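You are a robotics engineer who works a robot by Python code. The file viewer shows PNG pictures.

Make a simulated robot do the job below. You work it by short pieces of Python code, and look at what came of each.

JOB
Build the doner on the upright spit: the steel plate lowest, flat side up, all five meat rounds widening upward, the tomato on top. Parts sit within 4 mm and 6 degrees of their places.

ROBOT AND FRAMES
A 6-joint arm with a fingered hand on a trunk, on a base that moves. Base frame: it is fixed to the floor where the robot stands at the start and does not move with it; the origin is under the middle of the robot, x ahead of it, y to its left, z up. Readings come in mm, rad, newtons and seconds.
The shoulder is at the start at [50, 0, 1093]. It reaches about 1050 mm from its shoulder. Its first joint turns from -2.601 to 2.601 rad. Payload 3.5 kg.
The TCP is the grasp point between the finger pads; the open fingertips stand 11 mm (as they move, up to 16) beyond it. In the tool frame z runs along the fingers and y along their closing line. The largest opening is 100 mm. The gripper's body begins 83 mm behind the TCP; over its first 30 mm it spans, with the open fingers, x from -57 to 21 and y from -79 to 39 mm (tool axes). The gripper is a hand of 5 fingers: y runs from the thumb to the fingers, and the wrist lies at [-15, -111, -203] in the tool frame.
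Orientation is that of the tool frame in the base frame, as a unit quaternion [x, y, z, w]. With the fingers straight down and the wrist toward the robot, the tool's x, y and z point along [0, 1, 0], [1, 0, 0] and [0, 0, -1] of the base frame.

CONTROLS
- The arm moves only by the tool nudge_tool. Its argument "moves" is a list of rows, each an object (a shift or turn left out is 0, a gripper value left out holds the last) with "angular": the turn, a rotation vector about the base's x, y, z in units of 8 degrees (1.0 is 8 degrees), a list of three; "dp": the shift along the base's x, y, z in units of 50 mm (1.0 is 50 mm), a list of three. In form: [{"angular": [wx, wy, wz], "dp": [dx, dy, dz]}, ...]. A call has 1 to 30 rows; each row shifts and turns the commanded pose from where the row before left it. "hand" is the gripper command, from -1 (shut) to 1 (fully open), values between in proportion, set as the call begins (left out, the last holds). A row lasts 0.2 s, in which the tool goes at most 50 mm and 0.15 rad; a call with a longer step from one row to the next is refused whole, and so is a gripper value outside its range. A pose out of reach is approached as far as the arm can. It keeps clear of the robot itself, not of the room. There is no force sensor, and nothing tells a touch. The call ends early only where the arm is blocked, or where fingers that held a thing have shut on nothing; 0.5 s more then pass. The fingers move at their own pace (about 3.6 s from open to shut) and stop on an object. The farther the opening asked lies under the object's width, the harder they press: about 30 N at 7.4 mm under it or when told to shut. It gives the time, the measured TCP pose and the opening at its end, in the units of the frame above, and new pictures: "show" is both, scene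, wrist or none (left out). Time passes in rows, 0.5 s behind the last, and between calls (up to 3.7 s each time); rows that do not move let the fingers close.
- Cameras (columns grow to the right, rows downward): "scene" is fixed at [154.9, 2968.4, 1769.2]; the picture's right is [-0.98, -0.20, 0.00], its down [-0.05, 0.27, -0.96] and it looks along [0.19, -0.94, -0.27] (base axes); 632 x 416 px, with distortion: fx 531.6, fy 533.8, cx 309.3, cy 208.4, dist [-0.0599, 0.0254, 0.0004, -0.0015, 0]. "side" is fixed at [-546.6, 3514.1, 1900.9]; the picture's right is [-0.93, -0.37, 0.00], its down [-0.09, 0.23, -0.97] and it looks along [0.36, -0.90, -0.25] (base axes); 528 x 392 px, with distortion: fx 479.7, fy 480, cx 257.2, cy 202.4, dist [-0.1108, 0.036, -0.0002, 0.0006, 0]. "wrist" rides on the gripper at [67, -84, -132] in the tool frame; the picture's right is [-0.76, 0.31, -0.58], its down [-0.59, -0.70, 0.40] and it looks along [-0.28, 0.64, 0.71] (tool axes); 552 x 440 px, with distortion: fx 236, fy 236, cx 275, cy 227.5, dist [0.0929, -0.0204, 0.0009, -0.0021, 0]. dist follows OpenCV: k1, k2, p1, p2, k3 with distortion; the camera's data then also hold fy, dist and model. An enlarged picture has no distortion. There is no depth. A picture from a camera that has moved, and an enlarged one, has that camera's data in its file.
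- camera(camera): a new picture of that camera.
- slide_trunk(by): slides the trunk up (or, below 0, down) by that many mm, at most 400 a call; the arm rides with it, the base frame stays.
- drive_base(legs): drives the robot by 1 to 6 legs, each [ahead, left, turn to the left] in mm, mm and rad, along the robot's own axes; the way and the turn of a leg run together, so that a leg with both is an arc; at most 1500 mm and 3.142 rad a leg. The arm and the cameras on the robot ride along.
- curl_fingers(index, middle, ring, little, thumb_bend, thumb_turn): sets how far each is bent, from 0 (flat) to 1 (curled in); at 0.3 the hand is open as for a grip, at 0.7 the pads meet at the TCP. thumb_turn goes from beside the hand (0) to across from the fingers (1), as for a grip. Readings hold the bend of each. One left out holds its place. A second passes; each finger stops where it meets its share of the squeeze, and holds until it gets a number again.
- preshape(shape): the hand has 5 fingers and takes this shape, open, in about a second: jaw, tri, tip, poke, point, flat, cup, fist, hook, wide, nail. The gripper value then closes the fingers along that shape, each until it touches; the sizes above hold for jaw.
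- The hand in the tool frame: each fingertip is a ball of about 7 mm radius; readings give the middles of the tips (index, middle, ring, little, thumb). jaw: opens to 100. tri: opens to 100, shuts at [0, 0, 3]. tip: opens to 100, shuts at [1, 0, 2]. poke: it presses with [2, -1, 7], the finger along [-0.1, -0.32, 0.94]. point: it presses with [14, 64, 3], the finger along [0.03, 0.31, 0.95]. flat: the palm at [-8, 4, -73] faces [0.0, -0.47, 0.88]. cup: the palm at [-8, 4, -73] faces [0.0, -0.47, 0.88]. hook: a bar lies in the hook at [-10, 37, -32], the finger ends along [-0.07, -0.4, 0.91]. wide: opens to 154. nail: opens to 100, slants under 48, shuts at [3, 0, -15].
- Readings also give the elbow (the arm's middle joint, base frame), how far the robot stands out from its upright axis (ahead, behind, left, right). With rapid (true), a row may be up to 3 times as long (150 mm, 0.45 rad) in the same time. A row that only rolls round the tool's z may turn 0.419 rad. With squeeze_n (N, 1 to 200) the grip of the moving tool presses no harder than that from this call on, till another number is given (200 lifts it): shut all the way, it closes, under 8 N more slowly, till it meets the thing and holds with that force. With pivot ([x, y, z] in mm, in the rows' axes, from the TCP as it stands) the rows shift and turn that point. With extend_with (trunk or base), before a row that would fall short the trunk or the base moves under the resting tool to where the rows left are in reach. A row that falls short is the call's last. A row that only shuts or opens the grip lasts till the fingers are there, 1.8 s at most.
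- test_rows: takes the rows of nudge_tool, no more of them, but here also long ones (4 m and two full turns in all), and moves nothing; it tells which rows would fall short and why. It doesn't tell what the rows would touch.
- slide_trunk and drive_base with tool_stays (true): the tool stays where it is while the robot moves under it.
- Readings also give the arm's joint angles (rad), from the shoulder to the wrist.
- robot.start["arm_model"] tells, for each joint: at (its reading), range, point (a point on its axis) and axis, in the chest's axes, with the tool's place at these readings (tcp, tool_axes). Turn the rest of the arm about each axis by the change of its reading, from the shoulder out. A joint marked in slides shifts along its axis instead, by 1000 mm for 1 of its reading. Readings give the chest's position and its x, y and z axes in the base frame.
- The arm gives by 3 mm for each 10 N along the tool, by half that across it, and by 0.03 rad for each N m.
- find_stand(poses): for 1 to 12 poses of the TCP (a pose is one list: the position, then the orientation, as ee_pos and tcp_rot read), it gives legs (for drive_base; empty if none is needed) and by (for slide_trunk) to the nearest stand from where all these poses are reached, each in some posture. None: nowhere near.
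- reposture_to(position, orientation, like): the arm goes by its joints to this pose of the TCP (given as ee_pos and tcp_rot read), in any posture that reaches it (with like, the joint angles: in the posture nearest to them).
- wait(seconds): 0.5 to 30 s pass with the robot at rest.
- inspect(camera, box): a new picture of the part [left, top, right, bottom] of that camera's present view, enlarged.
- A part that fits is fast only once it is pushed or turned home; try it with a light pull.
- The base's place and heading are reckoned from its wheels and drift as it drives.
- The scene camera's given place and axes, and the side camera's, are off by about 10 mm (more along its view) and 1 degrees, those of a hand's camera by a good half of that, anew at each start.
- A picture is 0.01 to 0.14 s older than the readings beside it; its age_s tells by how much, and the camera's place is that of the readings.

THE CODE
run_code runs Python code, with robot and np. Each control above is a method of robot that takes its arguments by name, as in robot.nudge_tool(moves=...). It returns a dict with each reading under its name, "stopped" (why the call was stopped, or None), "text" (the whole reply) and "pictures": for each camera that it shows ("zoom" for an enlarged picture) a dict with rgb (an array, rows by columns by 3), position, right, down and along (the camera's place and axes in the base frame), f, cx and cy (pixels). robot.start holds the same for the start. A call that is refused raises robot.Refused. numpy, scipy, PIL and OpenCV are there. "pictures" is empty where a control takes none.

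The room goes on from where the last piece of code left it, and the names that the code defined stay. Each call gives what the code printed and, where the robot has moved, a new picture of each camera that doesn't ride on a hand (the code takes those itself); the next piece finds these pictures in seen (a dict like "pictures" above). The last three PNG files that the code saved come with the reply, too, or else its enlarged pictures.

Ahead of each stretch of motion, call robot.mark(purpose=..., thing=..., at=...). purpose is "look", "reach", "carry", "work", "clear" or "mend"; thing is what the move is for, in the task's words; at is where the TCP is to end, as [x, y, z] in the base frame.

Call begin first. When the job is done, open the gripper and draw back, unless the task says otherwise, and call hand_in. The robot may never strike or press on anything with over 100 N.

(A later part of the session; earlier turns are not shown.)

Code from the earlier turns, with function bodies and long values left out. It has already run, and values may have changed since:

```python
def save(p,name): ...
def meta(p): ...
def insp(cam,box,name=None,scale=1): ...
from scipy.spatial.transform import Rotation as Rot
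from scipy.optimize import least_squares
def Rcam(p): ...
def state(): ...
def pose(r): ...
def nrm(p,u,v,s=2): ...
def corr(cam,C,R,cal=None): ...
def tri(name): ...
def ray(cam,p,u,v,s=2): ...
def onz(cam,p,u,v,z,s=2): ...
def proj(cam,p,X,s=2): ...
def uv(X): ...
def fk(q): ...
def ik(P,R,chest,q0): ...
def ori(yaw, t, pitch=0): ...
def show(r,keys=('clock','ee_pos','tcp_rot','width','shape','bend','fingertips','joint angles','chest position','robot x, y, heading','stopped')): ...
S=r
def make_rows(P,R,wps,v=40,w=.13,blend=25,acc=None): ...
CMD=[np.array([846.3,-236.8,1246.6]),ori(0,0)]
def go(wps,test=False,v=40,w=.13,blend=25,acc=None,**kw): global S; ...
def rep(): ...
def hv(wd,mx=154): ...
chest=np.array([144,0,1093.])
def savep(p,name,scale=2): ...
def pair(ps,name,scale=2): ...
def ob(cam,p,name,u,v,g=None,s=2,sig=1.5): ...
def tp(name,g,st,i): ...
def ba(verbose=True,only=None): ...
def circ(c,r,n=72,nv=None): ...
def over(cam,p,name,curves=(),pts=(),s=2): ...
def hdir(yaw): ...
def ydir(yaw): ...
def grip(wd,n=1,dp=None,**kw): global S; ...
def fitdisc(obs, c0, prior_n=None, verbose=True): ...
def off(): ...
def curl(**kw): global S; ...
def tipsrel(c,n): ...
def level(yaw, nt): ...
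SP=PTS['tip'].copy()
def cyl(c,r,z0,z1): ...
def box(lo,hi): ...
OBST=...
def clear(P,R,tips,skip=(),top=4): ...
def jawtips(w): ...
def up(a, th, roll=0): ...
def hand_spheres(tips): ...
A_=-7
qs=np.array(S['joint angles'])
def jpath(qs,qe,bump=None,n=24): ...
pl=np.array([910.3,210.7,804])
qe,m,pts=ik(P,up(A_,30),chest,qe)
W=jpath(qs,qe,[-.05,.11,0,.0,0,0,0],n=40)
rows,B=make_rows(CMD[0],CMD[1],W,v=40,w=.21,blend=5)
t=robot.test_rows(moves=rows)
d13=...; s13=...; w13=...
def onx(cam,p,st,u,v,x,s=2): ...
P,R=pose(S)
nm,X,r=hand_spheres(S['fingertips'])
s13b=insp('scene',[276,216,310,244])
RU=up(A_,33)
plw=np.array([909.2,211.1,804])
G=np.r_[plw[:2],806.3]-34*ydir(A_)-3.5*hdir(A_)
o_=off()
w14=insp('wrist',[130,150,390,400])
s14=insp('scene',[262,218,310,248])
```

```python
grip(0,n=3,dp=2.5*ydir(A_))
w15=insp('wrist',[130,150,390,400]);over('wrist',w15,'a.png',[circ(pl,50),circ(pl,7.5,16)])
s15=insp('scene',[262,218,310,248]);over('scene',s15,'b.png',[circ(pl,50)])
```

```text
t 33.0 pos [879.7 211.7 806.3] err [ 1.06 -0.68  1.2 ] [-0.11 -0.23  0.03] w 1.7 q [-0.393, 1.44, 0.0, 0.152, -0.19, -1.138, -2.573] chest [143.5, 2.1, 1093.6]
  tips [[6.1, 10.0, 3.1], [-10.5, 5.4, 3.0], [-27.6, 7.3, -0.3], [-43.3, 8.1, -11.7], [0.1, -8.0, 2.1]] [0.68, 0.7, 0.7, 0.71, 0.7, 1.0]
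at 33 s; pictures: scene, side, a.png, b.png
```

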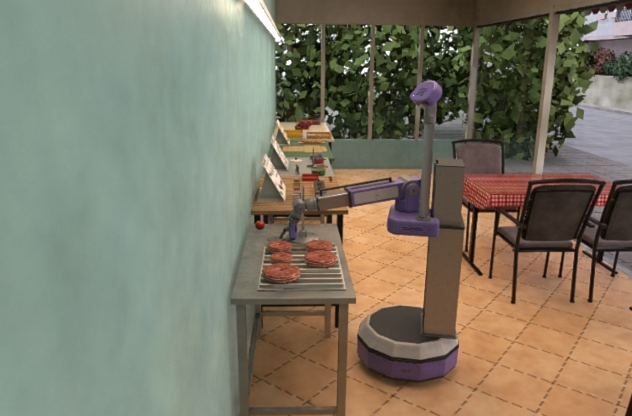

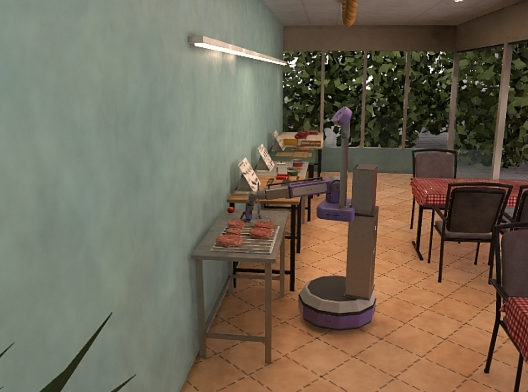

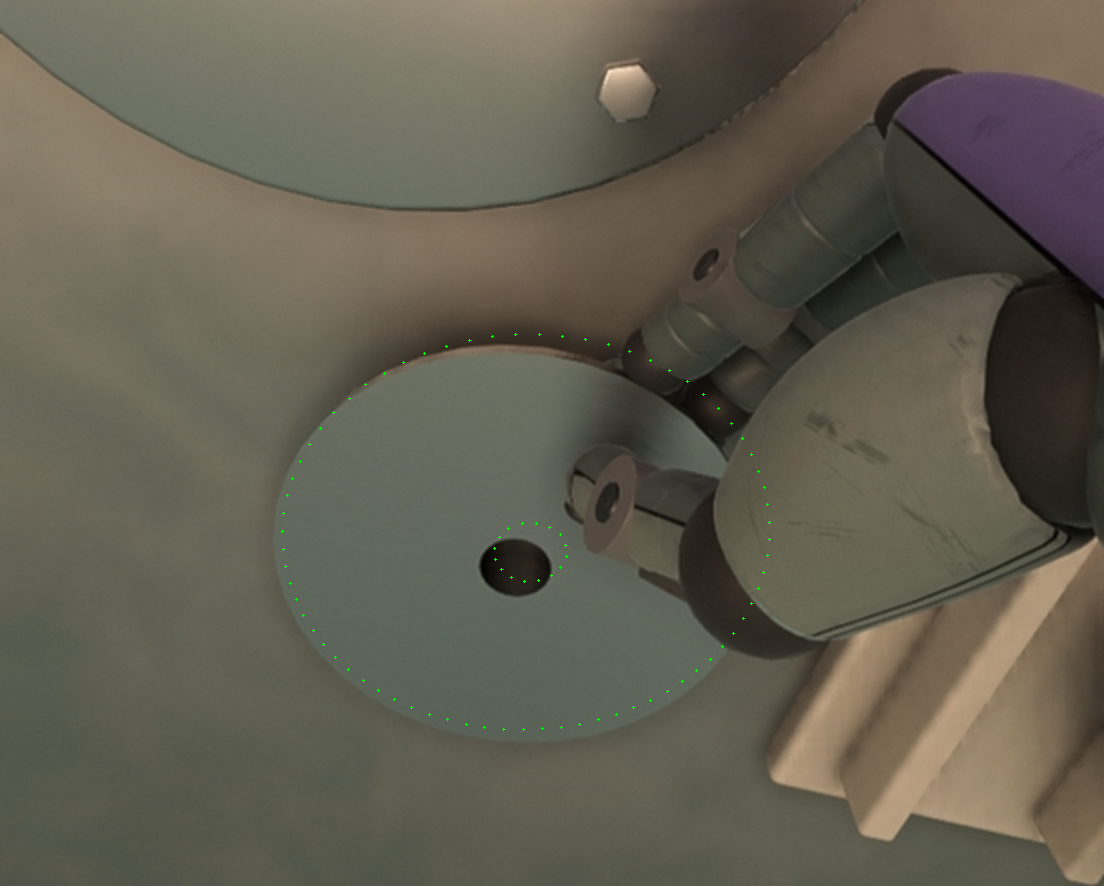

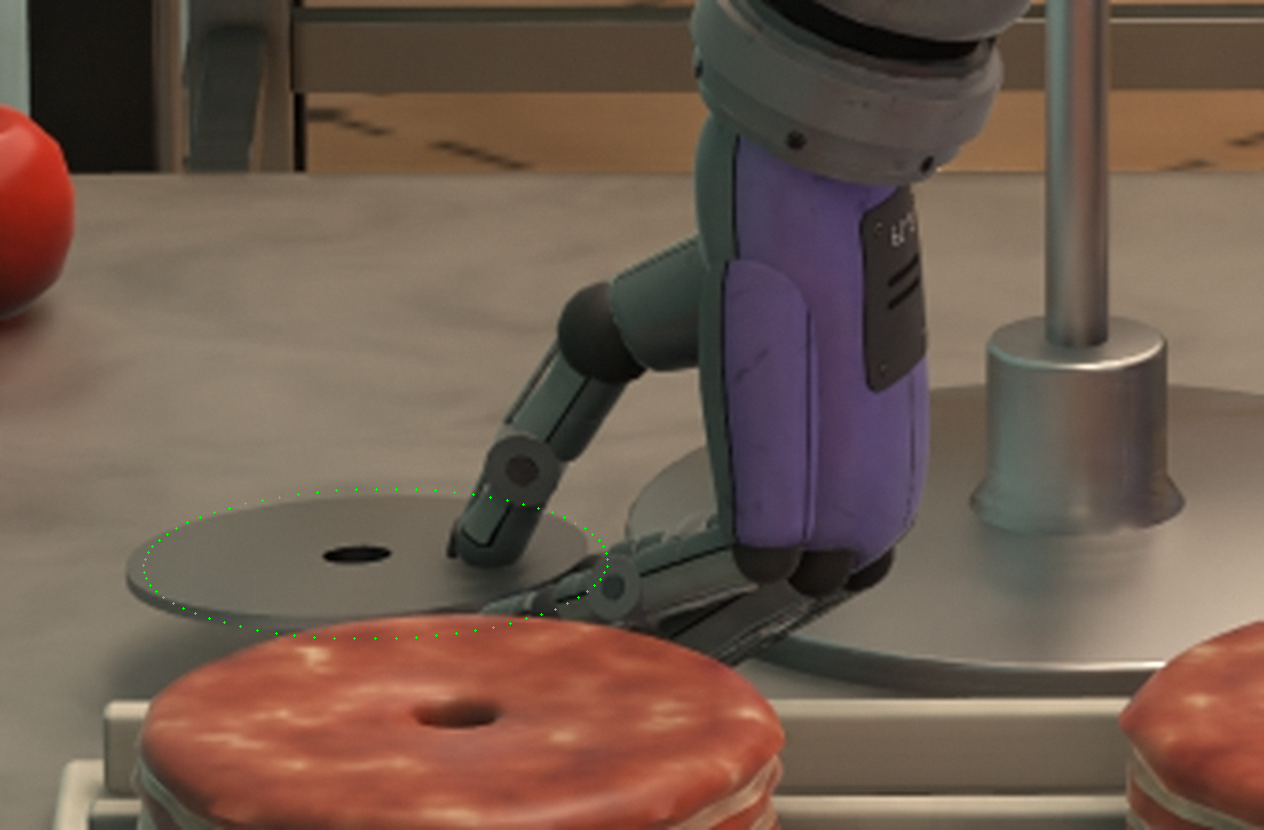

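```python
o=[('wrist',w15,c_,50) for c_ in [(275,535),(300,620),(380,702),(520,742),(640,718),(715,660),(330,420),(690,425)]]+[('wrist',w15,(515,567),0),('scene',s15,(357,554),0),('scene',s15,(126,568),50),('scene',s15,(390,492),50),('scene',s15,(250,507),50)]
c,n=fitdisc(o,pl);tipsrel(c,n)
P,R=pose(S);ct=R.T@(c-P);nt=R.T@n
robot.mark(purpose='carry',thing='steel plate',at=[756,130,853])
go([(CMD[0]+[0,0,28],up(A_,25))],v=8,acc=3,w=.05)
def held(name,rad,box=[130,150,390,400],hr=7.5):
    w=insp('wrist',box);P,R=pose(S);over('wrist',w,name,[circ(P+R@ct,rad,nv=R@nt),circ(P+R@ct,hr,16,nv=R@nt)]);return w
w16=held('a.png',50)
s16=insp('scene',[260,214,310,247],'b.png',2)
```

```text
c [914.68 209.84 805.17] n [ 0.06 -0.04  1.  ] tilt 4.3 res [-0.5 -0.8  0.1  0.5  0.1 -0.7 -0.5 -0.4  0.3  0.4  0.4 -0.2  0.1 -0.3 -0.1  0.2  0.1]
index [876.17 205.97 796.22] uv [900.06  -1.16] above top -11.1 radial 38.1
middle [880.58 222.16 800.12] uv [908.07  13.58] above top -7.6 radial 35.8
ring [878.88 239.6  800.29] uv [910.43  30.94] above top -8.3 radial 46.1
little [870.84 256.41 805.76] uv [906.47  49.15] above top -4.1 radial 63.8
thumb [885.74 210.87 811.89] uv [910.49   1.4 ] above top 4.9 radial 29.3
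n tool [ 0.04 -0.87 -0.48] c tool [ -2.4  -17.96  30.  ]
t 34.8 pos [878.4 210.9 834.2] err [-0.24 -1.48  1.1 ] [ 0.06  0.12 -0.18] w 0.0 q [-0.414, 1.454, 0.0, 0.126, -0.278, -1.044, -2.513] chest [143.8, 2.2, 1093.5]
  tips [[5.1, 10.4, 2.4], [-14.3, 3.5, 2.9], [-27.0, 2.1, -2.3], [-43.2, 6.4, -12.1], [2.4, -3.0, 0.6]] [0.68, 0.71, 0.73, 0.71, 0.73, 1.0]
at 35 s; pictures: scene, side, a.png, b.png
```

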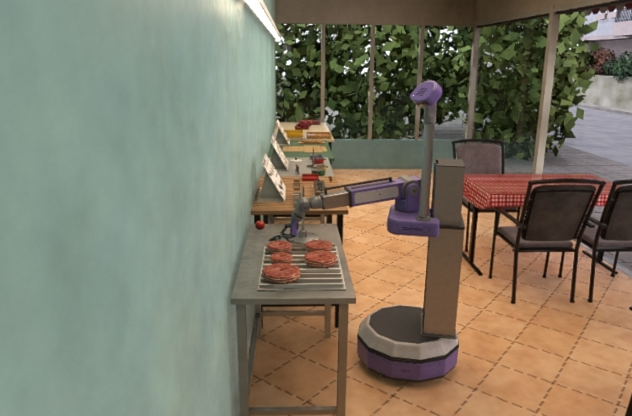

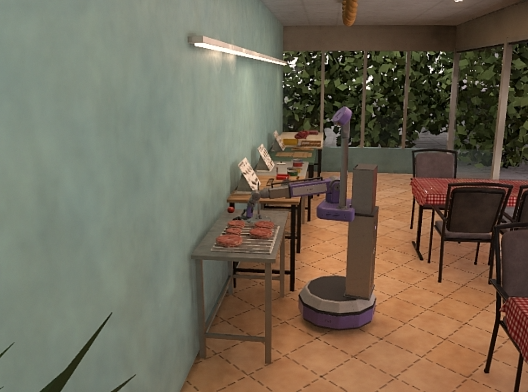

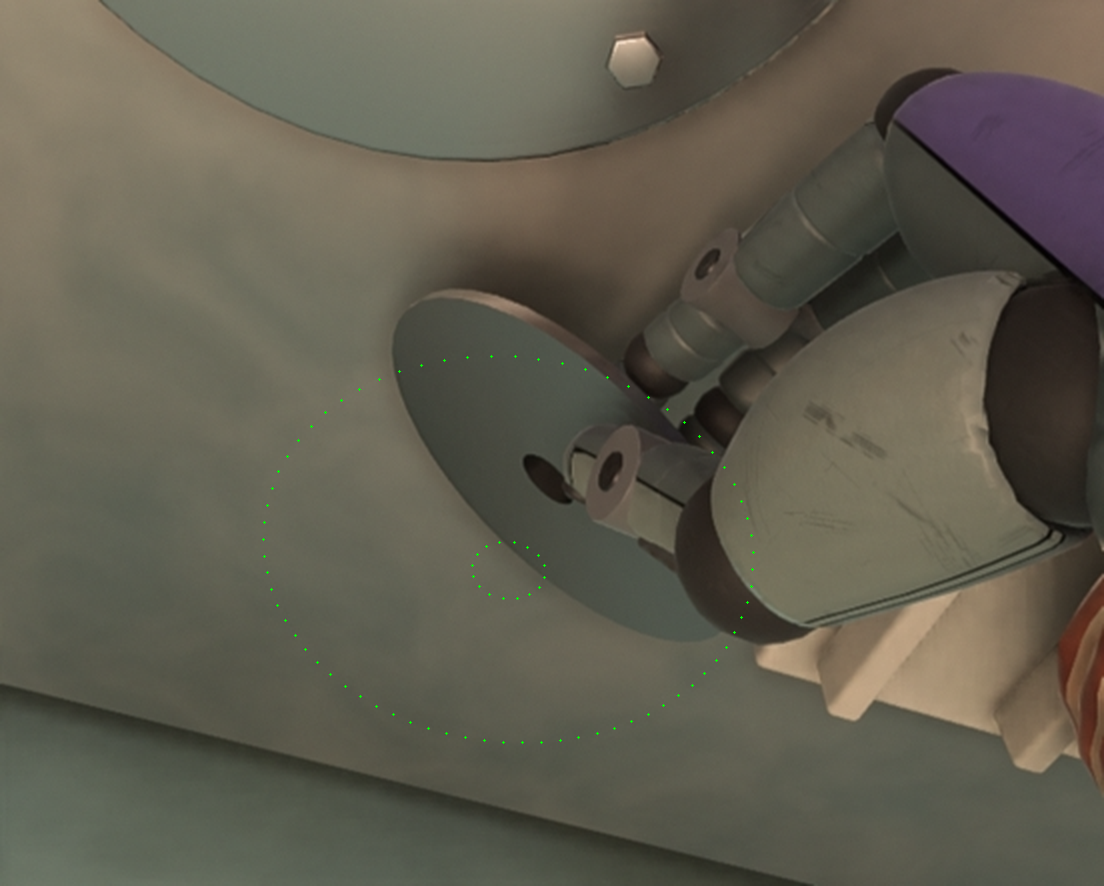

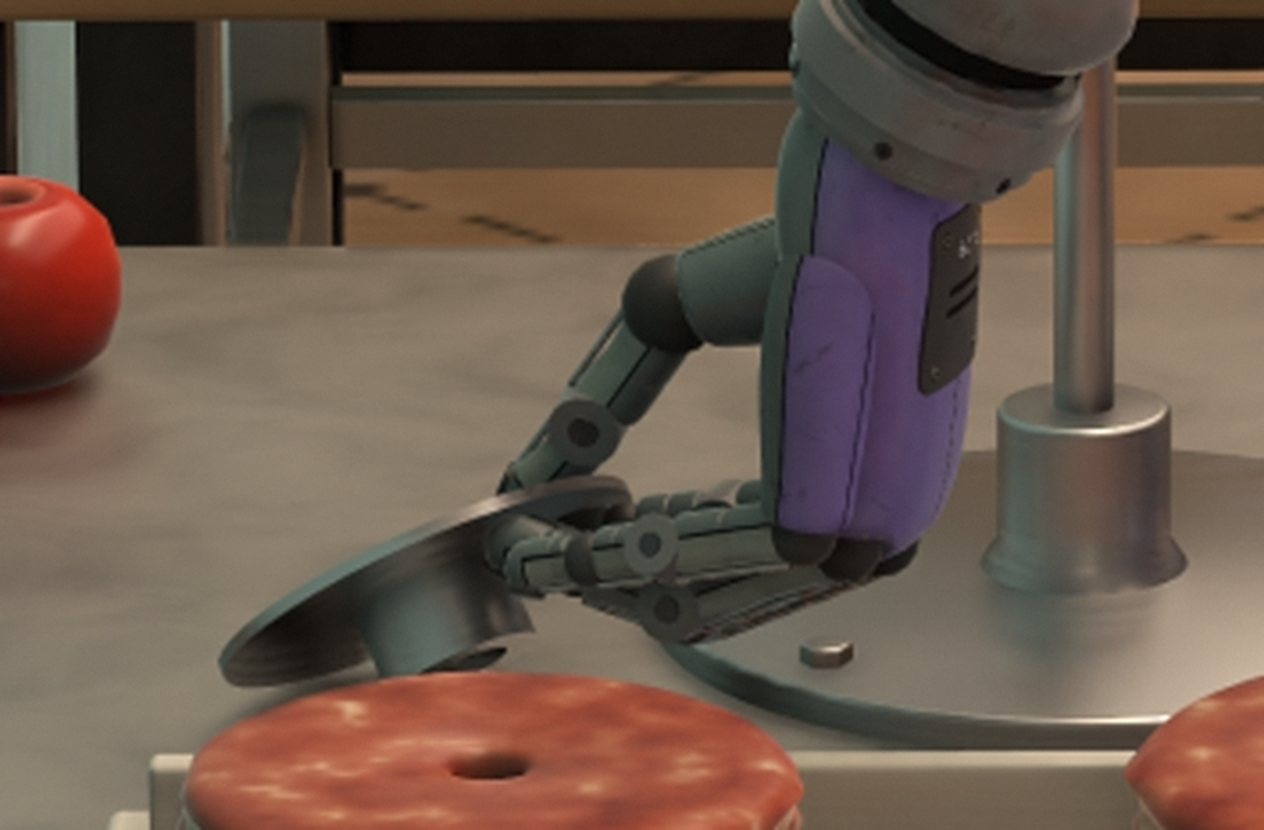

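```python
d16=insp('side',[222,200,262,230],'c.png',2)
o=[('wrist',w16,c_,50) for c_ in [(392,355),(410,420),(470,508),(560,584),(640,628),(700,640),(420,306),(480,303),(560,348)]]+[('wrist',w16,(549,478),0),('scene',s16,(219,661),50),('scene',s16,(300,588),50),('scene',s16,(440,517),50),('scene',s16,(590,476),50)]
def fitdisc(obs,c0,n0=(0,0,1),prior_n=None,verbose=True):
    rays=[(ray(o[0],o[1],*o[2]),o[3],o[4] if len(o)>4 else 0) for o in obs]
    def f(x):
        n=np.r_[x[3:5],1];n/=np.linalg.norm(n);r=[]
        for (C,d),rad,dz in rays:
            c=x[:3]-dz*n
            if rad==0:
                e=(c-C)-d*((c-C)@d);r+=list(e*1.5);continue
            X=circ(c,rad,360,n)-C;E=X-np.outer(X@d,d);i=np.linalg.norm(E[:-1],axis=1).argmin();tg=E[i+1]-E[(i-1)%360];m=np.cross(d,tg);m/=np.linalg.norm(m)
            r.append(E[i]@m)
        if prior_n is not None: r+=list((n-prior_n)[:2]*100)
        return r
    s=least_squares(f,np.r_[c0,n0[0]/n0[2],n0[1]/n0[2]]);n=np.r_[s.x[3:5],1];n/=np.linalg.norm(n)
    if verbose: print('c',s.x[:3],'n',n.round(3).tolist(),'tilt',np.degrees(np.arccos(n[2])).round(1),'res',s.fun.round(1))
    return s.x[:3],n
c,n=fitdisc(o,[910,210,815],(.35,-.35,.87));tipsrel(c,n);print('lowest rim',circ(c-4*n,50,nv=n)[:,2].min(),'hub',circ(c-24*n,17.5,nv=n)[:,2].min())
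```

```text
c [906.38 211.76 814.5 ] n [0.51, -0.361, 0.781] tilt 38.7 res [ 0.2 -0.5 -0.6  0.8  1.   0.6  0.9 -0.4  0.2  0.7 -0.1  0.5  0.8  0.9  0.8  0. ]
index [875.54 206.13 823.76] uv [899.48  -0.86] above top -6.5 radial 32.0
middle [881.32 224.95 829.81] uv [909.43  16.12] above top -5.6 radial 31.7
ring [878.82 238.06 833.3 ] uv [910.02  29.46] above top -8.9 radial 41.5
little [870.23 255.47 833.58] uv [905.66  48.38] above top -19.3 radial 56.6
thumb [879.9  208.29 836.66] uv [904.22   0.24] above top 5.0 radial 34.3
n tool [ 0.29 -0.94  0.17] c tool [-4.34  6.1  33.4 ]
lowest rim 780.1242833288617 hub 784.824804620594
at 35 s; pictures: c.png
```

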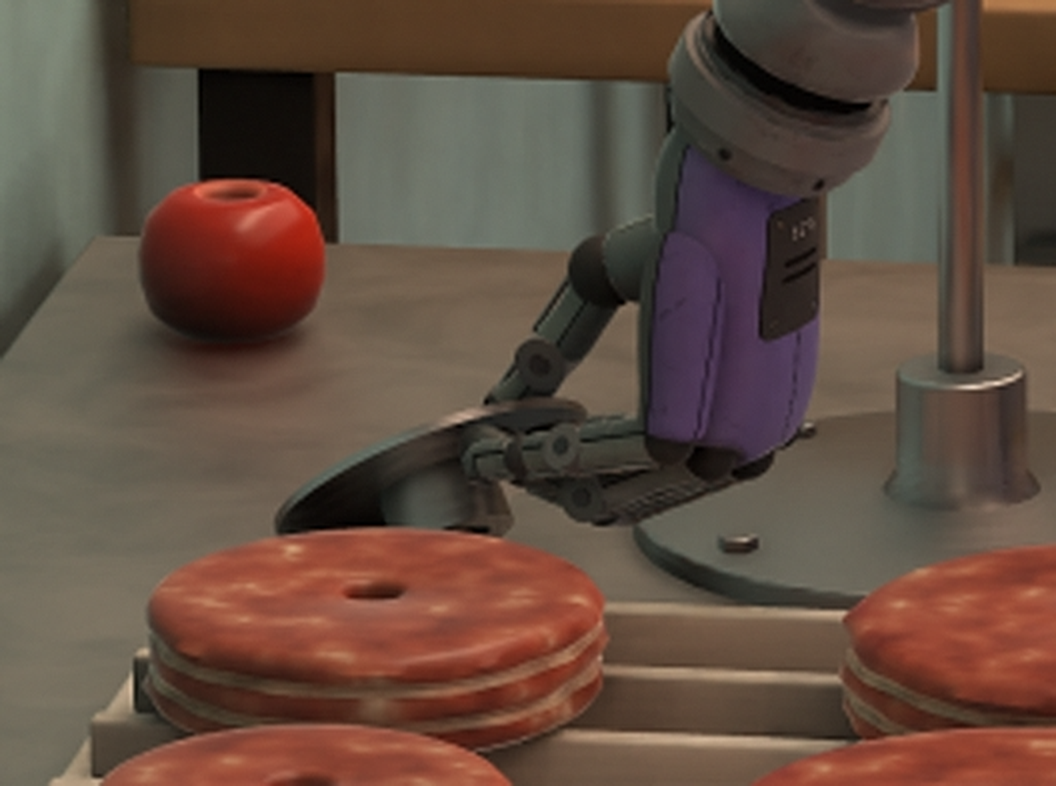

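```python
P,R=pose(S);ct=R.T@(c-P);nt=R.T@n
def levelz(a,nt):
    nt=nt/np.linalg.norm(nt);z=np.array([0,0,1.]);z=z-nt*(z@nt);z/=np.linalg.norm(z)
    A=np.array([z,np.cross(nt,z),nt]).T;B=np.array([ydir(a),hdir(a),[0,0,1]]).T
    return B@A.T
def chk(wps,skip=(),tips=None,**kw):
    rows,B=make_rows(CMD[0],CMD[1],wps,**kw);q=np.array(S['joint angles']);worst={};mm=9
    for b in B:
        R=Rot.from_quat(b[3:]).as_matrix();q,m,_=ik(b[:3],R,chest,q);mm=np.minimum(mm,m)
        for d,k,p in clear(b[:3]+off(),R,tips or S['fingertips'],skip):
            if k not in worst or d<worst[k][0]: worst[k]=(d,k,p)
    print(len(rows),'rows; q end',q,'margins',mm,sorted(worst.values())[:5])
Rn=levelz(-20,nt+[0,0,.05])
wps=[(CMD[0]+[0,0,68],Rn)]
chk(wps,skip=('plate','hub'),v=15,w=.08)
for a in (-45,-55,-65):
  for z in (1140,1000,854):
    Rs=levelz(a,nt+[0,0,.1]);P=np.r_[SP[:2],z]-Rs@ct;q,m,pts=ik(P,Rs,chest,[-.3,1.4,0,.15,-.9,-1.5,-2.3]);print(a,z,q,m.min().round(3),clear(P,Rs,S['fingertips']))
```

```text
11 rows; q end [-0.59  1.34  0.    0.13 -1.23 -1.09 -1.84] margins [1.97 0.68 0.12 1.63 0.92 0.49] [(20.3, 'spit', 'cam'), (32.4, 'table', 'middle'), (34.1, 'rib1', 'little'), (36.4, 'foot', 'index'), (48.0, 'rackbase', 'ring')]
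-45 1140 [-0.63  1.74  0.    0.07 -1.23 -1.66 -2.03] 0.066 [(33.7, 'spit', 'middle'), (248.2, 'm3', 'little'), (256.1, 'collar', 'ring'), (271.8, 'rib1', 'little')]
-45 1000 [-0.63  1.48  0.    0.06 -1.22 -1.57 -1.78] 0.061 [(17.6, 'spit', 'middle'), (122.2, 'collar', 'ring'), (125.5, 'm3', 'palm'), (138.4, 'rib1', 'little')]
-45 854 [-0.63  1.22  0.    0.09 -1.23 -1.48 -1.54] 0.094 [(-3.4, 'foot', 'ring'), (0.8, 'm3', 'wrist'), (6.0, 'table', 'little'), (10.7, 'collar', 'middle')]
-55 1140 [-0.62  1.72  0.    0.11 -1.24 -1.81 -1.96] 0.111 [(33.7, 'spit', 'middle'), (249.8, 'm3', 'little'), (256.1, 'collar', 'ring'), (271.2, 'rib1', 'little')]
-55 1000 [-0.62  1.48  0.    0.11 -1.2  -1.73 -1.73] 0.106 [(17.6, 'spit', 'middle'), (122.2, 'collar', 'ring'), (128.3, 'm3', 'palm'), (137.1, 'rib1', 'little')]
-55 854 [-0.62  1.25  0.    0.14 -1.17 -1.64 -1.51] 0.136 [(-3.4, 'foot', 'ring'), (0.8, 'm3', 'wrist'), (6.0, 'table', 'little'), (10.7, 'collar', 'middle')]
-65 1140 [-0.6   1.71  0.    0.15 -1.25 -1.95 -1.9 ] 0.053 [(33.7, 'spit', 'middle'), (253.5, 'm3', 'little'), (256.1, 'collar', 'ring'), (265.7, 'm2', 'little')]
-65 1000 [-0.6   1.49  0.    0.15 -1.17 -1.88 -1.68] 0.132 [(17.6, 'spit', 'middle'), (122.2, 'collar', 'ring'), (135.0, 'm3', 'palm'), (137.2, 'rib1', 'little')]
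-65 854 [-0.6   1.27  0.    0.18 -1.12 -1.78 -1.47] 0.154 [(-3.4, 'foot', 'ring'), (0.8, 'm3', 'wrist'), (6.0, 'table', 'little'), (10.7, 'collar', 'middle')]
at 35 s; pictures: none, as the robot has not moved
```

```python
go(wps,v=15,w=.08)
w17=held('a.png',50)
s17=insp('scene',[258,202,314,239],'b.png',2);d17=insp('side',[222,192,266,225],'c.png',2)
```

```text
t 38.3 pos [879.8 211.7 901.9] err [ 1.16 -0.68  0.8 ] [-0.21 -0.11  0.39] w 0.0 q [-0.588, 1.347, 0.0, 0.129, -1.237, -1.082, -1.843] chest [143.7, 2.4, 1093.5]
  tips [[7.8, 9.1, 4.0], [-10.2, 5.1, 3.5], [-27.0, 2.1, -2.3], [-43.2, 6.4, -12.1], [3.3, -4.4, 2.6]] [0.68, 0.71, 0.73, 0.71, 0.74, 1.0]
at 38 s; pictures: scene, side, a.png, b.png, c.png
```

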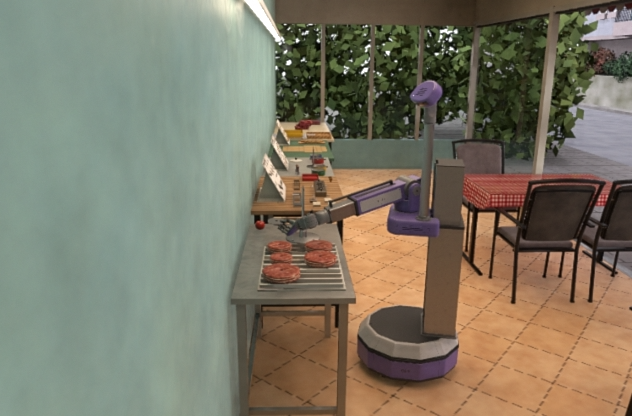

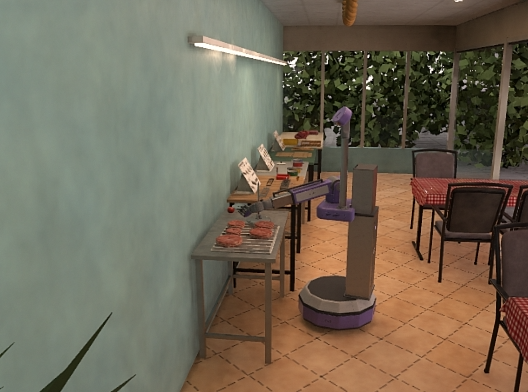

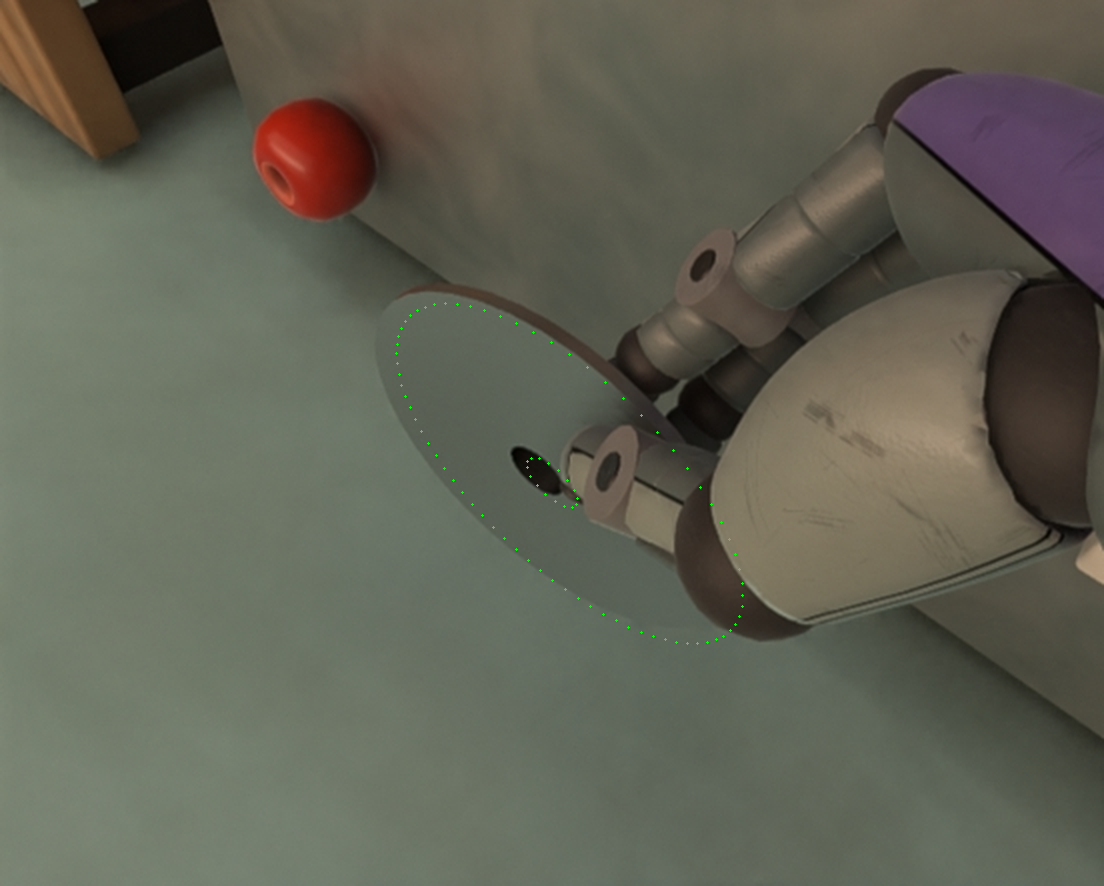

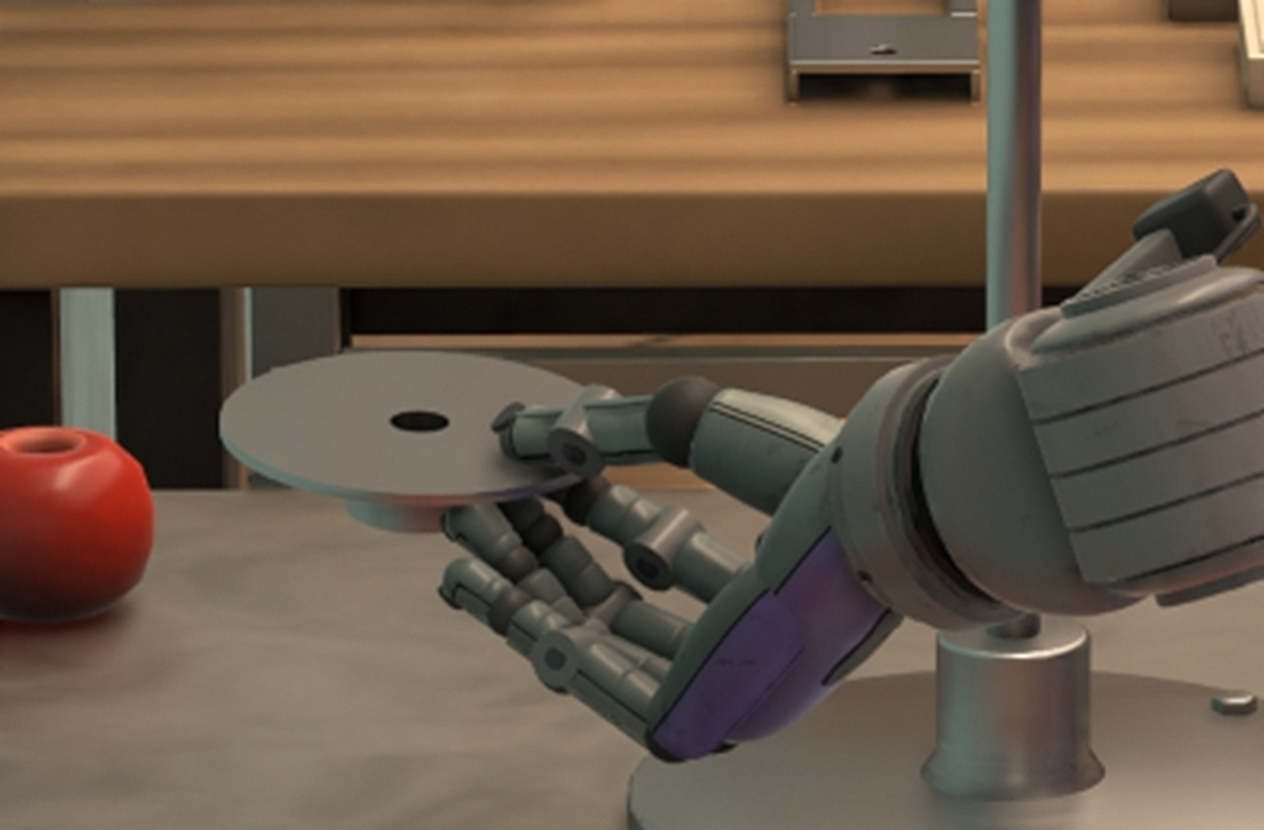

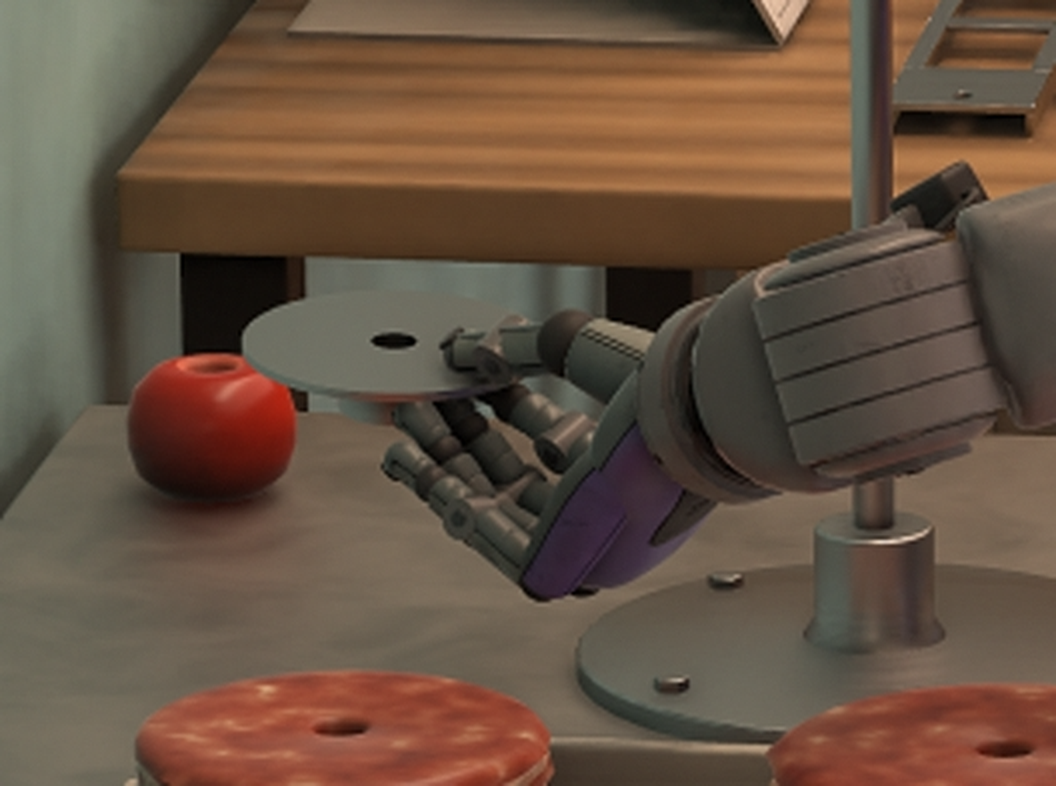

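```python
o=[('wrist',w17,c_,50) for c_ in [(376,345),(400,425),(470,506),(420,294),(500,311),(600,374)]]+[('wrist',w17,(536,471),0),('scene',s17,(419,421),0),('scene',s17,(220,414),50),('scene',s17,(400,351),50),('scene',s17,(530,365),50),('scene',s17,(420,495),50),('scene',s17,(300,474),50),('side',d17,(394,341),0),('side',d17,(243,338),50),('side',d17,(385,291),50),('side',d17,(390,393),50)]
c,n=fitdisc(o,[912,205,905]);tipsrel(c,n)
P,R=pose(S);ct=R.T@(c-P);nt=R.T@n
AS=-45;Rs=levelz(AS,nt);Ptop=np.r_[SP[:2],SP[2]+24+10]-Rs@ct
wps=[(np.r_[CMD[0][:2]+[-15,-10],1145],levelz(-38,nt)),(Ptop+[0,0,14]-off(),Rs),(Ptop-off(),Rs)]
chk(wps,skip=('plate','hub'),v=35,w=.1,blend=20)
rows,B=make_rows(CMD[0],CMD[1],wps,v=35,w=.1,blend=20,acc=8)
for b in B:
    cc=b[:3]+Rot.from_quat(b[3:]).as_matrix()@ct;print(np.linalg.norm(cc[:2]-SP[:2]).round(),(cc[2]-SP[2]).round(),end=' | ')
```

```text
c [910.25 197.87 905.05] n [-0.056, 0.047, 0.997] tilt 4.2 res [ 1.2  0.5  2.2  0.1 -0.8 -1.4  0.6 -0.5  1.8 -1.1  0.1 -1.3 -0.7 -1.3 -1.3  0.   0.8 -0.4  0.1 -1.   0.2 -0.8  0.3]
index [881.37 200.34 896.59] uv [903.82  -7.84] above top -6.7 radial 29.4
middle [887.4  217.7  894.93] uv [913.68   7.67] above top -7.9 radial 30.9
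ring [888.19 235.38 891.52] uv [918.51  24.69] above top -10.5 radial 44.3
little [885.77 251.26 880.62] uv [919.81  40.71] above top -20.5 radial 60.2
thumb [880.51 209.51 907.53] uv [905.09   1.29] above top 4.7 radial 31.7
n tool [ 0.27 -0.95  0.15] c tool [ 1.44  4.87 33.2 ]
13 rows; q end [-0.62  1.76  0.    0.07 -1.11 -1.68 -2.04] margins [1.95 0.63 0.07 1.63 0.33 0.91] [(28.6, 'spit', 'index'), (35.8, 'rib1', 'little'), (50.7, 'rackbase', 'little'), (50.9, 'm2', 'palm'), (59.5, 'table', 'little')]
161.0 -191.0 | 160.0 -184.0 | 159.0 -169.0 | 156.0 -146.0 | 153.0 -115.0 | 149.0 -82.0 | 145.0 -49.0 | 141.0 -16.0 | 137.0 17.0 | 126.0 42.0 | 98.0 49.0 | 64.0 49.0 | 33.0 48.0 | 13.0 43.0 | 4.0 37.0 | 1.0 33.0 |
at 38 s; pictures: none, as the robot has not moved
```

```python
go(wps,v=35,w=.1,blend=20,acc=8)
def spitline(z0=900): return np.c_[np.full(40,SP[0]),np.full(40,SP[1]),np.linspace(z0,1150,40)]
def boxat(cam,X,hw,hh):
    p=robot.start['pictures'][cam] if cam!='wrist' else robot.camera(camera='wrist')['pictures']['wrist'];u,v=proj(cam,p,X,1)[0];H,W_=p['rgb'].shape[:2]
    return [int(max(0,u-hw)),int(max(0,v-hh)),int(min(W_,u+hw)),int(min(H,v+hh))]
def three(X,hw=22,ww=80,curves=()):
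    w=insp('wrist',boxat('wrist',X,ww,ww*.8));s=insp('scene',boxat('scene',X,hw,hw*.66));d=insp('side',boxat('side',X,hw*.7,hw*.52))
    over('wrist',w,'a.png',curves);over('scene',s,'b.png',curves);over('side',d,'c.png',curves);return w,s,d
w18,s18,d18=three(SP+[0,0,15],curves=[spitline()])
```

```text
t 41.8 pos [ 756.5  128.1 1129.1] err [ 0.77 -1.68  1.23] [ 0.23 -0.23  0.05] w 0.0 q [-0.616, 1.768, 0.0, 0.07, -1.112, -1.672, -2.044] chest [143.5, 2.3, 1093.5]
  tips [[7.8, 9.1, 4.0], [-10.2, 5.1, 3.5], [-25.6, 0.7, -1.4], [-43.2, 6.4, -12.1], [2.3, -4.3, 2.2]] [0.69, 0.71, 0.73, 0.71, 0.73, 1.0]
at 42 s; pictures: scene, side, a.png, b.png, c.png
```

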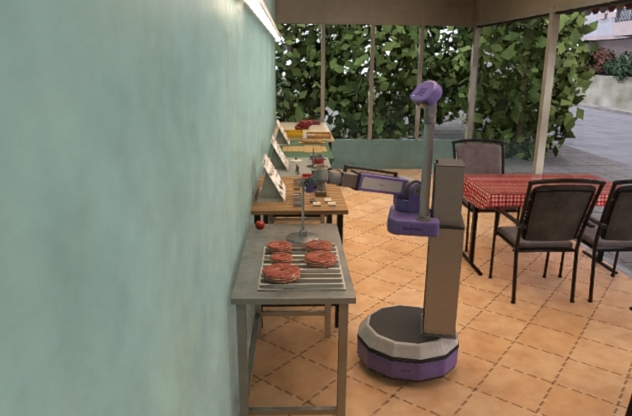

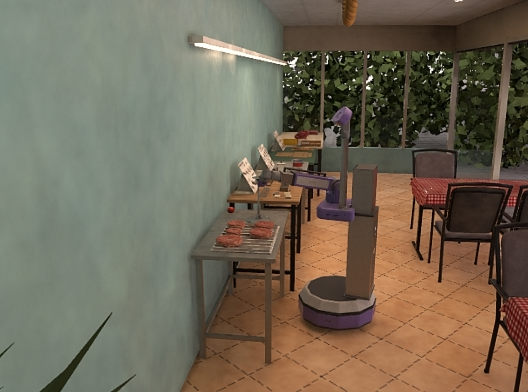

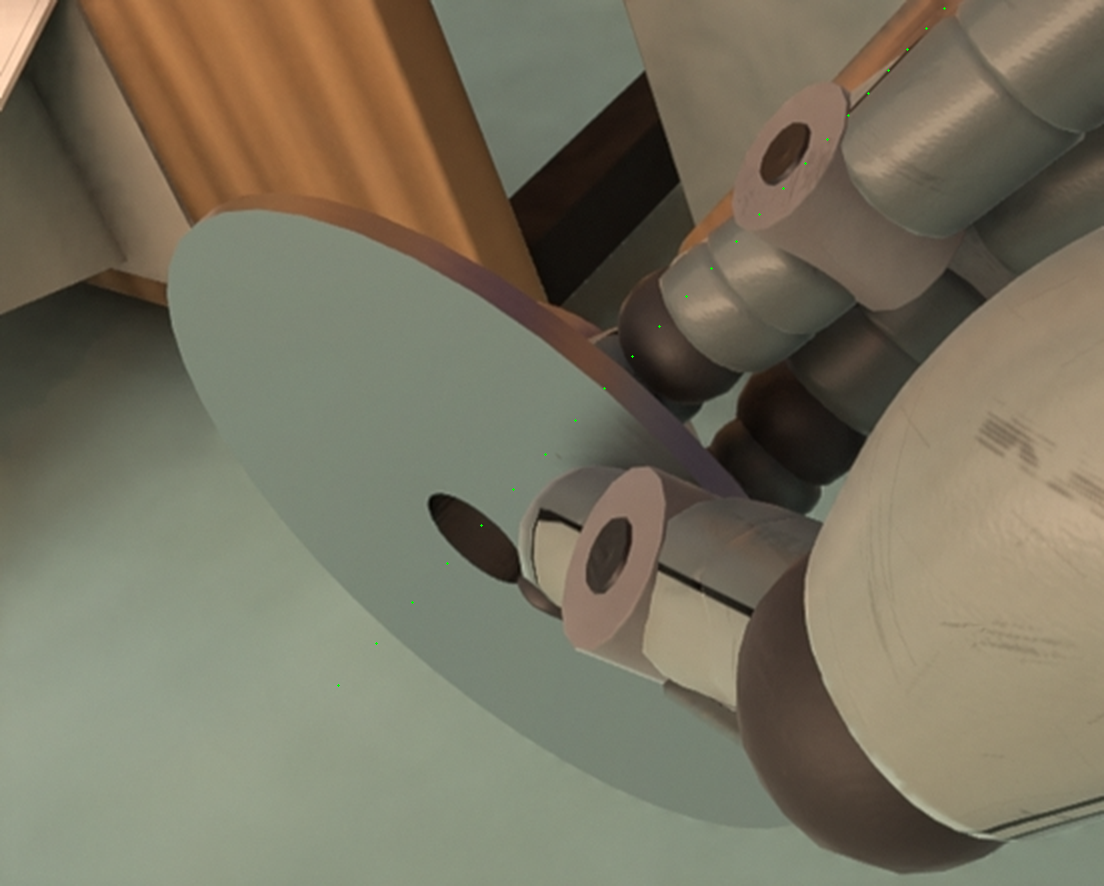

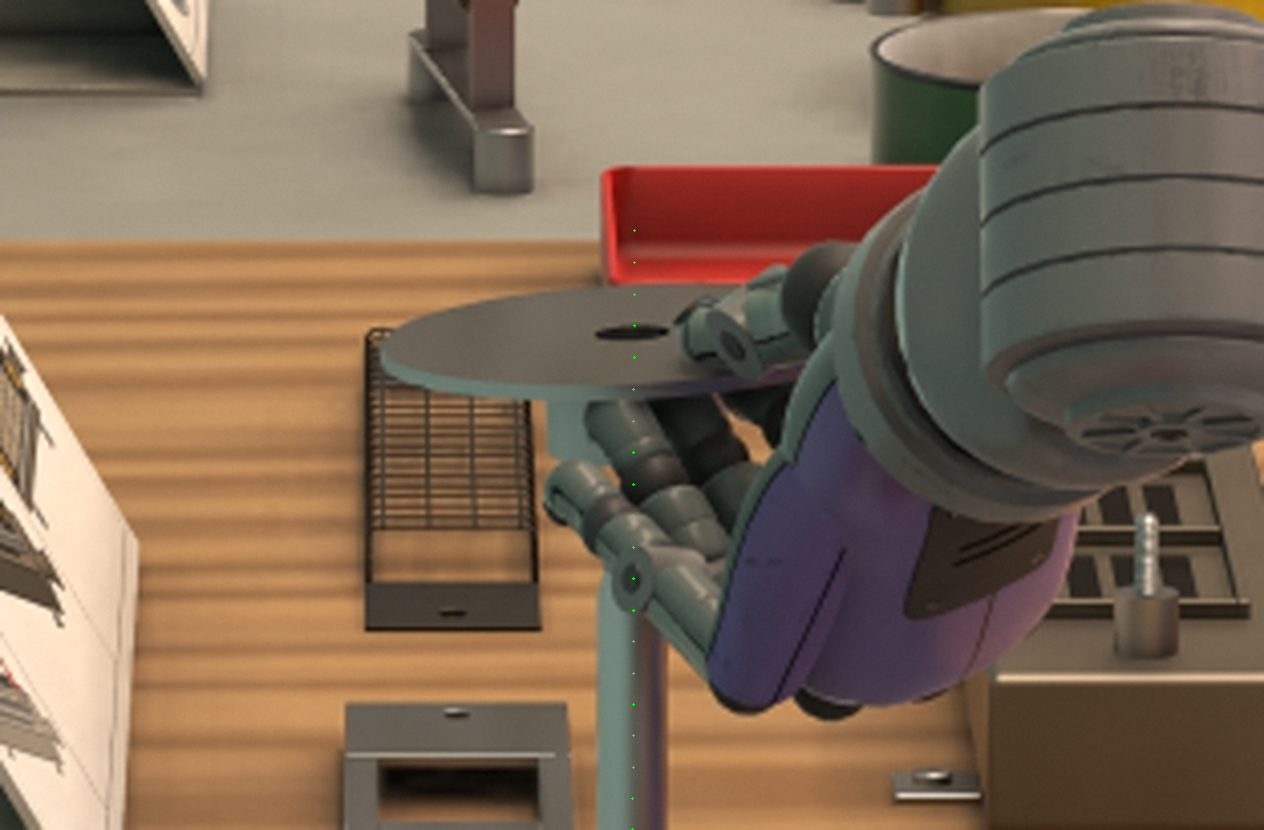

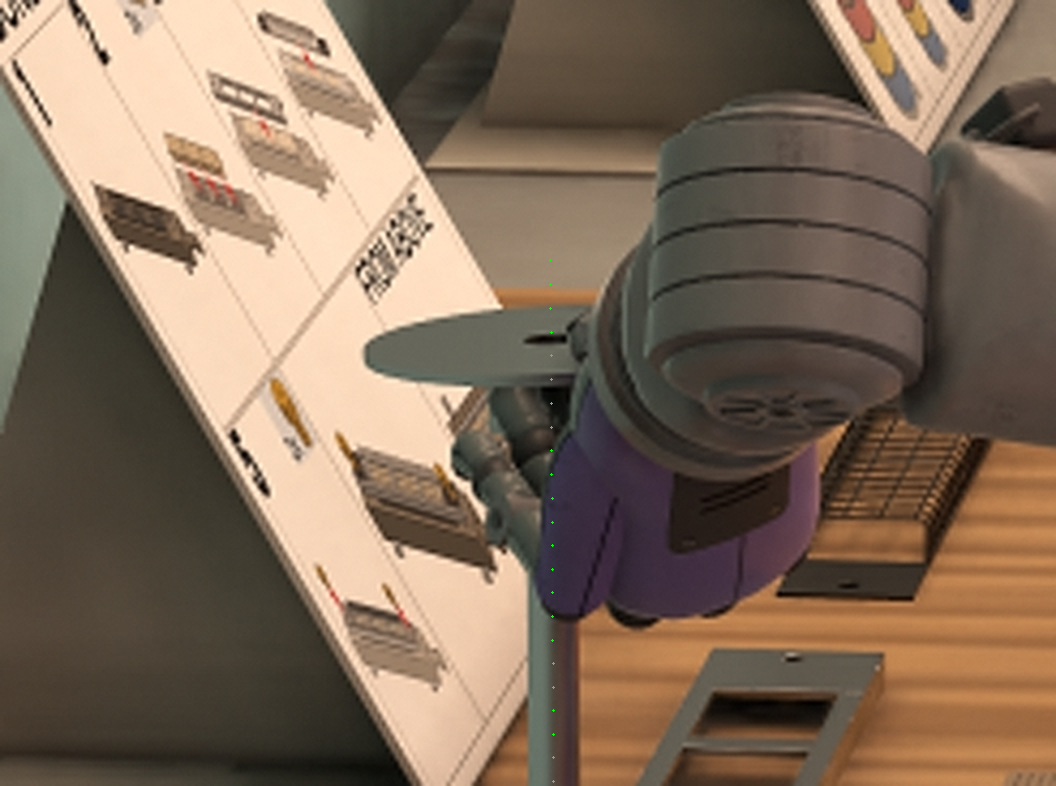

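```python
o=[('wrist',w18,c_,50) for c_ in [(168,285),(250,209),(400,252),(560,349),(700,478),(300,548),(500,724),(750,828)]]+[('wrist',w18,(476,537),0),('scene',s18,(632,332),0),('scene',s18,(381,347),50),('scene',s18,(500,297),50),('scene',s18,(660,284),50),('scene',s18,(580,384),50),('side',d18,(551,339),0),('side',d18,(363,353),50),('side',d18,(500,309),50)]
c,n=fitdisc(o,SP+[0,0,34]);tipsrel(c,n);print('bottom',c-24*n-SP)
def raydist(cam,p,u,v):
    C,d=ray(cam,p,u,v);m=np.cross(d,[0,0,1]);m/=np.linalg.norm(m);return round(float((SP-C)@m),1),m
print([raydist('wrist',w18,*x) for x in [(905,0),(835,80),(730,193),(476,537)]])
print(raydist('scene',s18,632,332),raydist('side',d18,551,339),raydist('scene',s18,598,700),raydist('scene',s18,668,700))
```

```text
c [ 777.83  104.7  1128.11] n [0.038, -0.006, 0.999] tilt 2.2 res [ 1.3 -0.2 -0.4 -0.9 -1.   1.4  1.8  1.8  0.9 -0.2  2.1 -1.5  0.2 -2.5 -0.5 -1.  -1.   1.9 -0.6  0.1 -1.6  0.  -0.4]
index [ 752.96  117.54 1123.13] uv [759.8  -58.87] above top -6.0 radial 27.8
middle [ 765.74  130.8  1122.05] uv [775.29 -48.9 ] above top -6.7 radial 28.6
ring [ 773.63  145.56 1121.38] uv [786.36 -36.36] above top -7.1 radial 41.0
little [ 778.14  162.83 1109.63] uv [794.73 -20.58] above top -18.8 radial 58.0
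thumb [ 756.78  126.33 1134.14] uv [765.55 -51.19] above top 5.1 radial 30.4
n tool [ 0.24 -0.95  0.18] c tool [-0.15  5.95 31.12]
bottom [-1.71  1.32  8.67]
[(-5.6, array([-0.55, -0.83,  0.  ])), (-5.1, array([-0.55, -0.84,  0.  ])), (-5.2, array([-0.55, -0.84,  0.  ])), (0.4, array([-0.52, -0.85,  0.  ]))]
(0.4, array([-0.98, -0.21,  0.  ])) (0.0, array([-0.93, -0.37,  0.  ])) (7.0, array([-0.98, -0.22,  0.  ])) (-6.9, array([-0.98, -0.21,  0.  ]))
at 42 s; pictures: none, as the robot has not moved
```

```python
Rfix=Rot.from_rotvec(np.radians(1.2)*ydir(AS)).as_matrix();print(Rfix@n)
P1=CMD[0]+[-0.2,1.3,-3]
go([(P1,Rfix@CMD[1]),(P1+[0,0,-52],None)],v=7,acc=3,blend=1)
w19,s19,d19=three(SP+[0,0,-20],curves=[spitline()])
```

```text
[ 0.02 -0.02  1.  ]
t 44.0 pos [ 754.4  130.1 1074.4] err [-1.13 -0.98  1.53] [-0.03  0.2  -0.23] w 0.0 q [-0.618, 1.67, 0.0, 0.063, -1.101, -1.628, -1.943] chest [145.0, 1.7, 1093.9]
  tips [[1.9, 9.9, 1.7], [-10.2, 5.5, 3.5], [-25.6, 0.7, -1.4], [-43.2, 6.4, -12.1], [-1.7, -3.7, 2.7]] [0.69, 0.7, 0.73, 0.71, 0.73, 1.0]
at 44 s; pictures: scene, side, a.png, b.png, c.png
```

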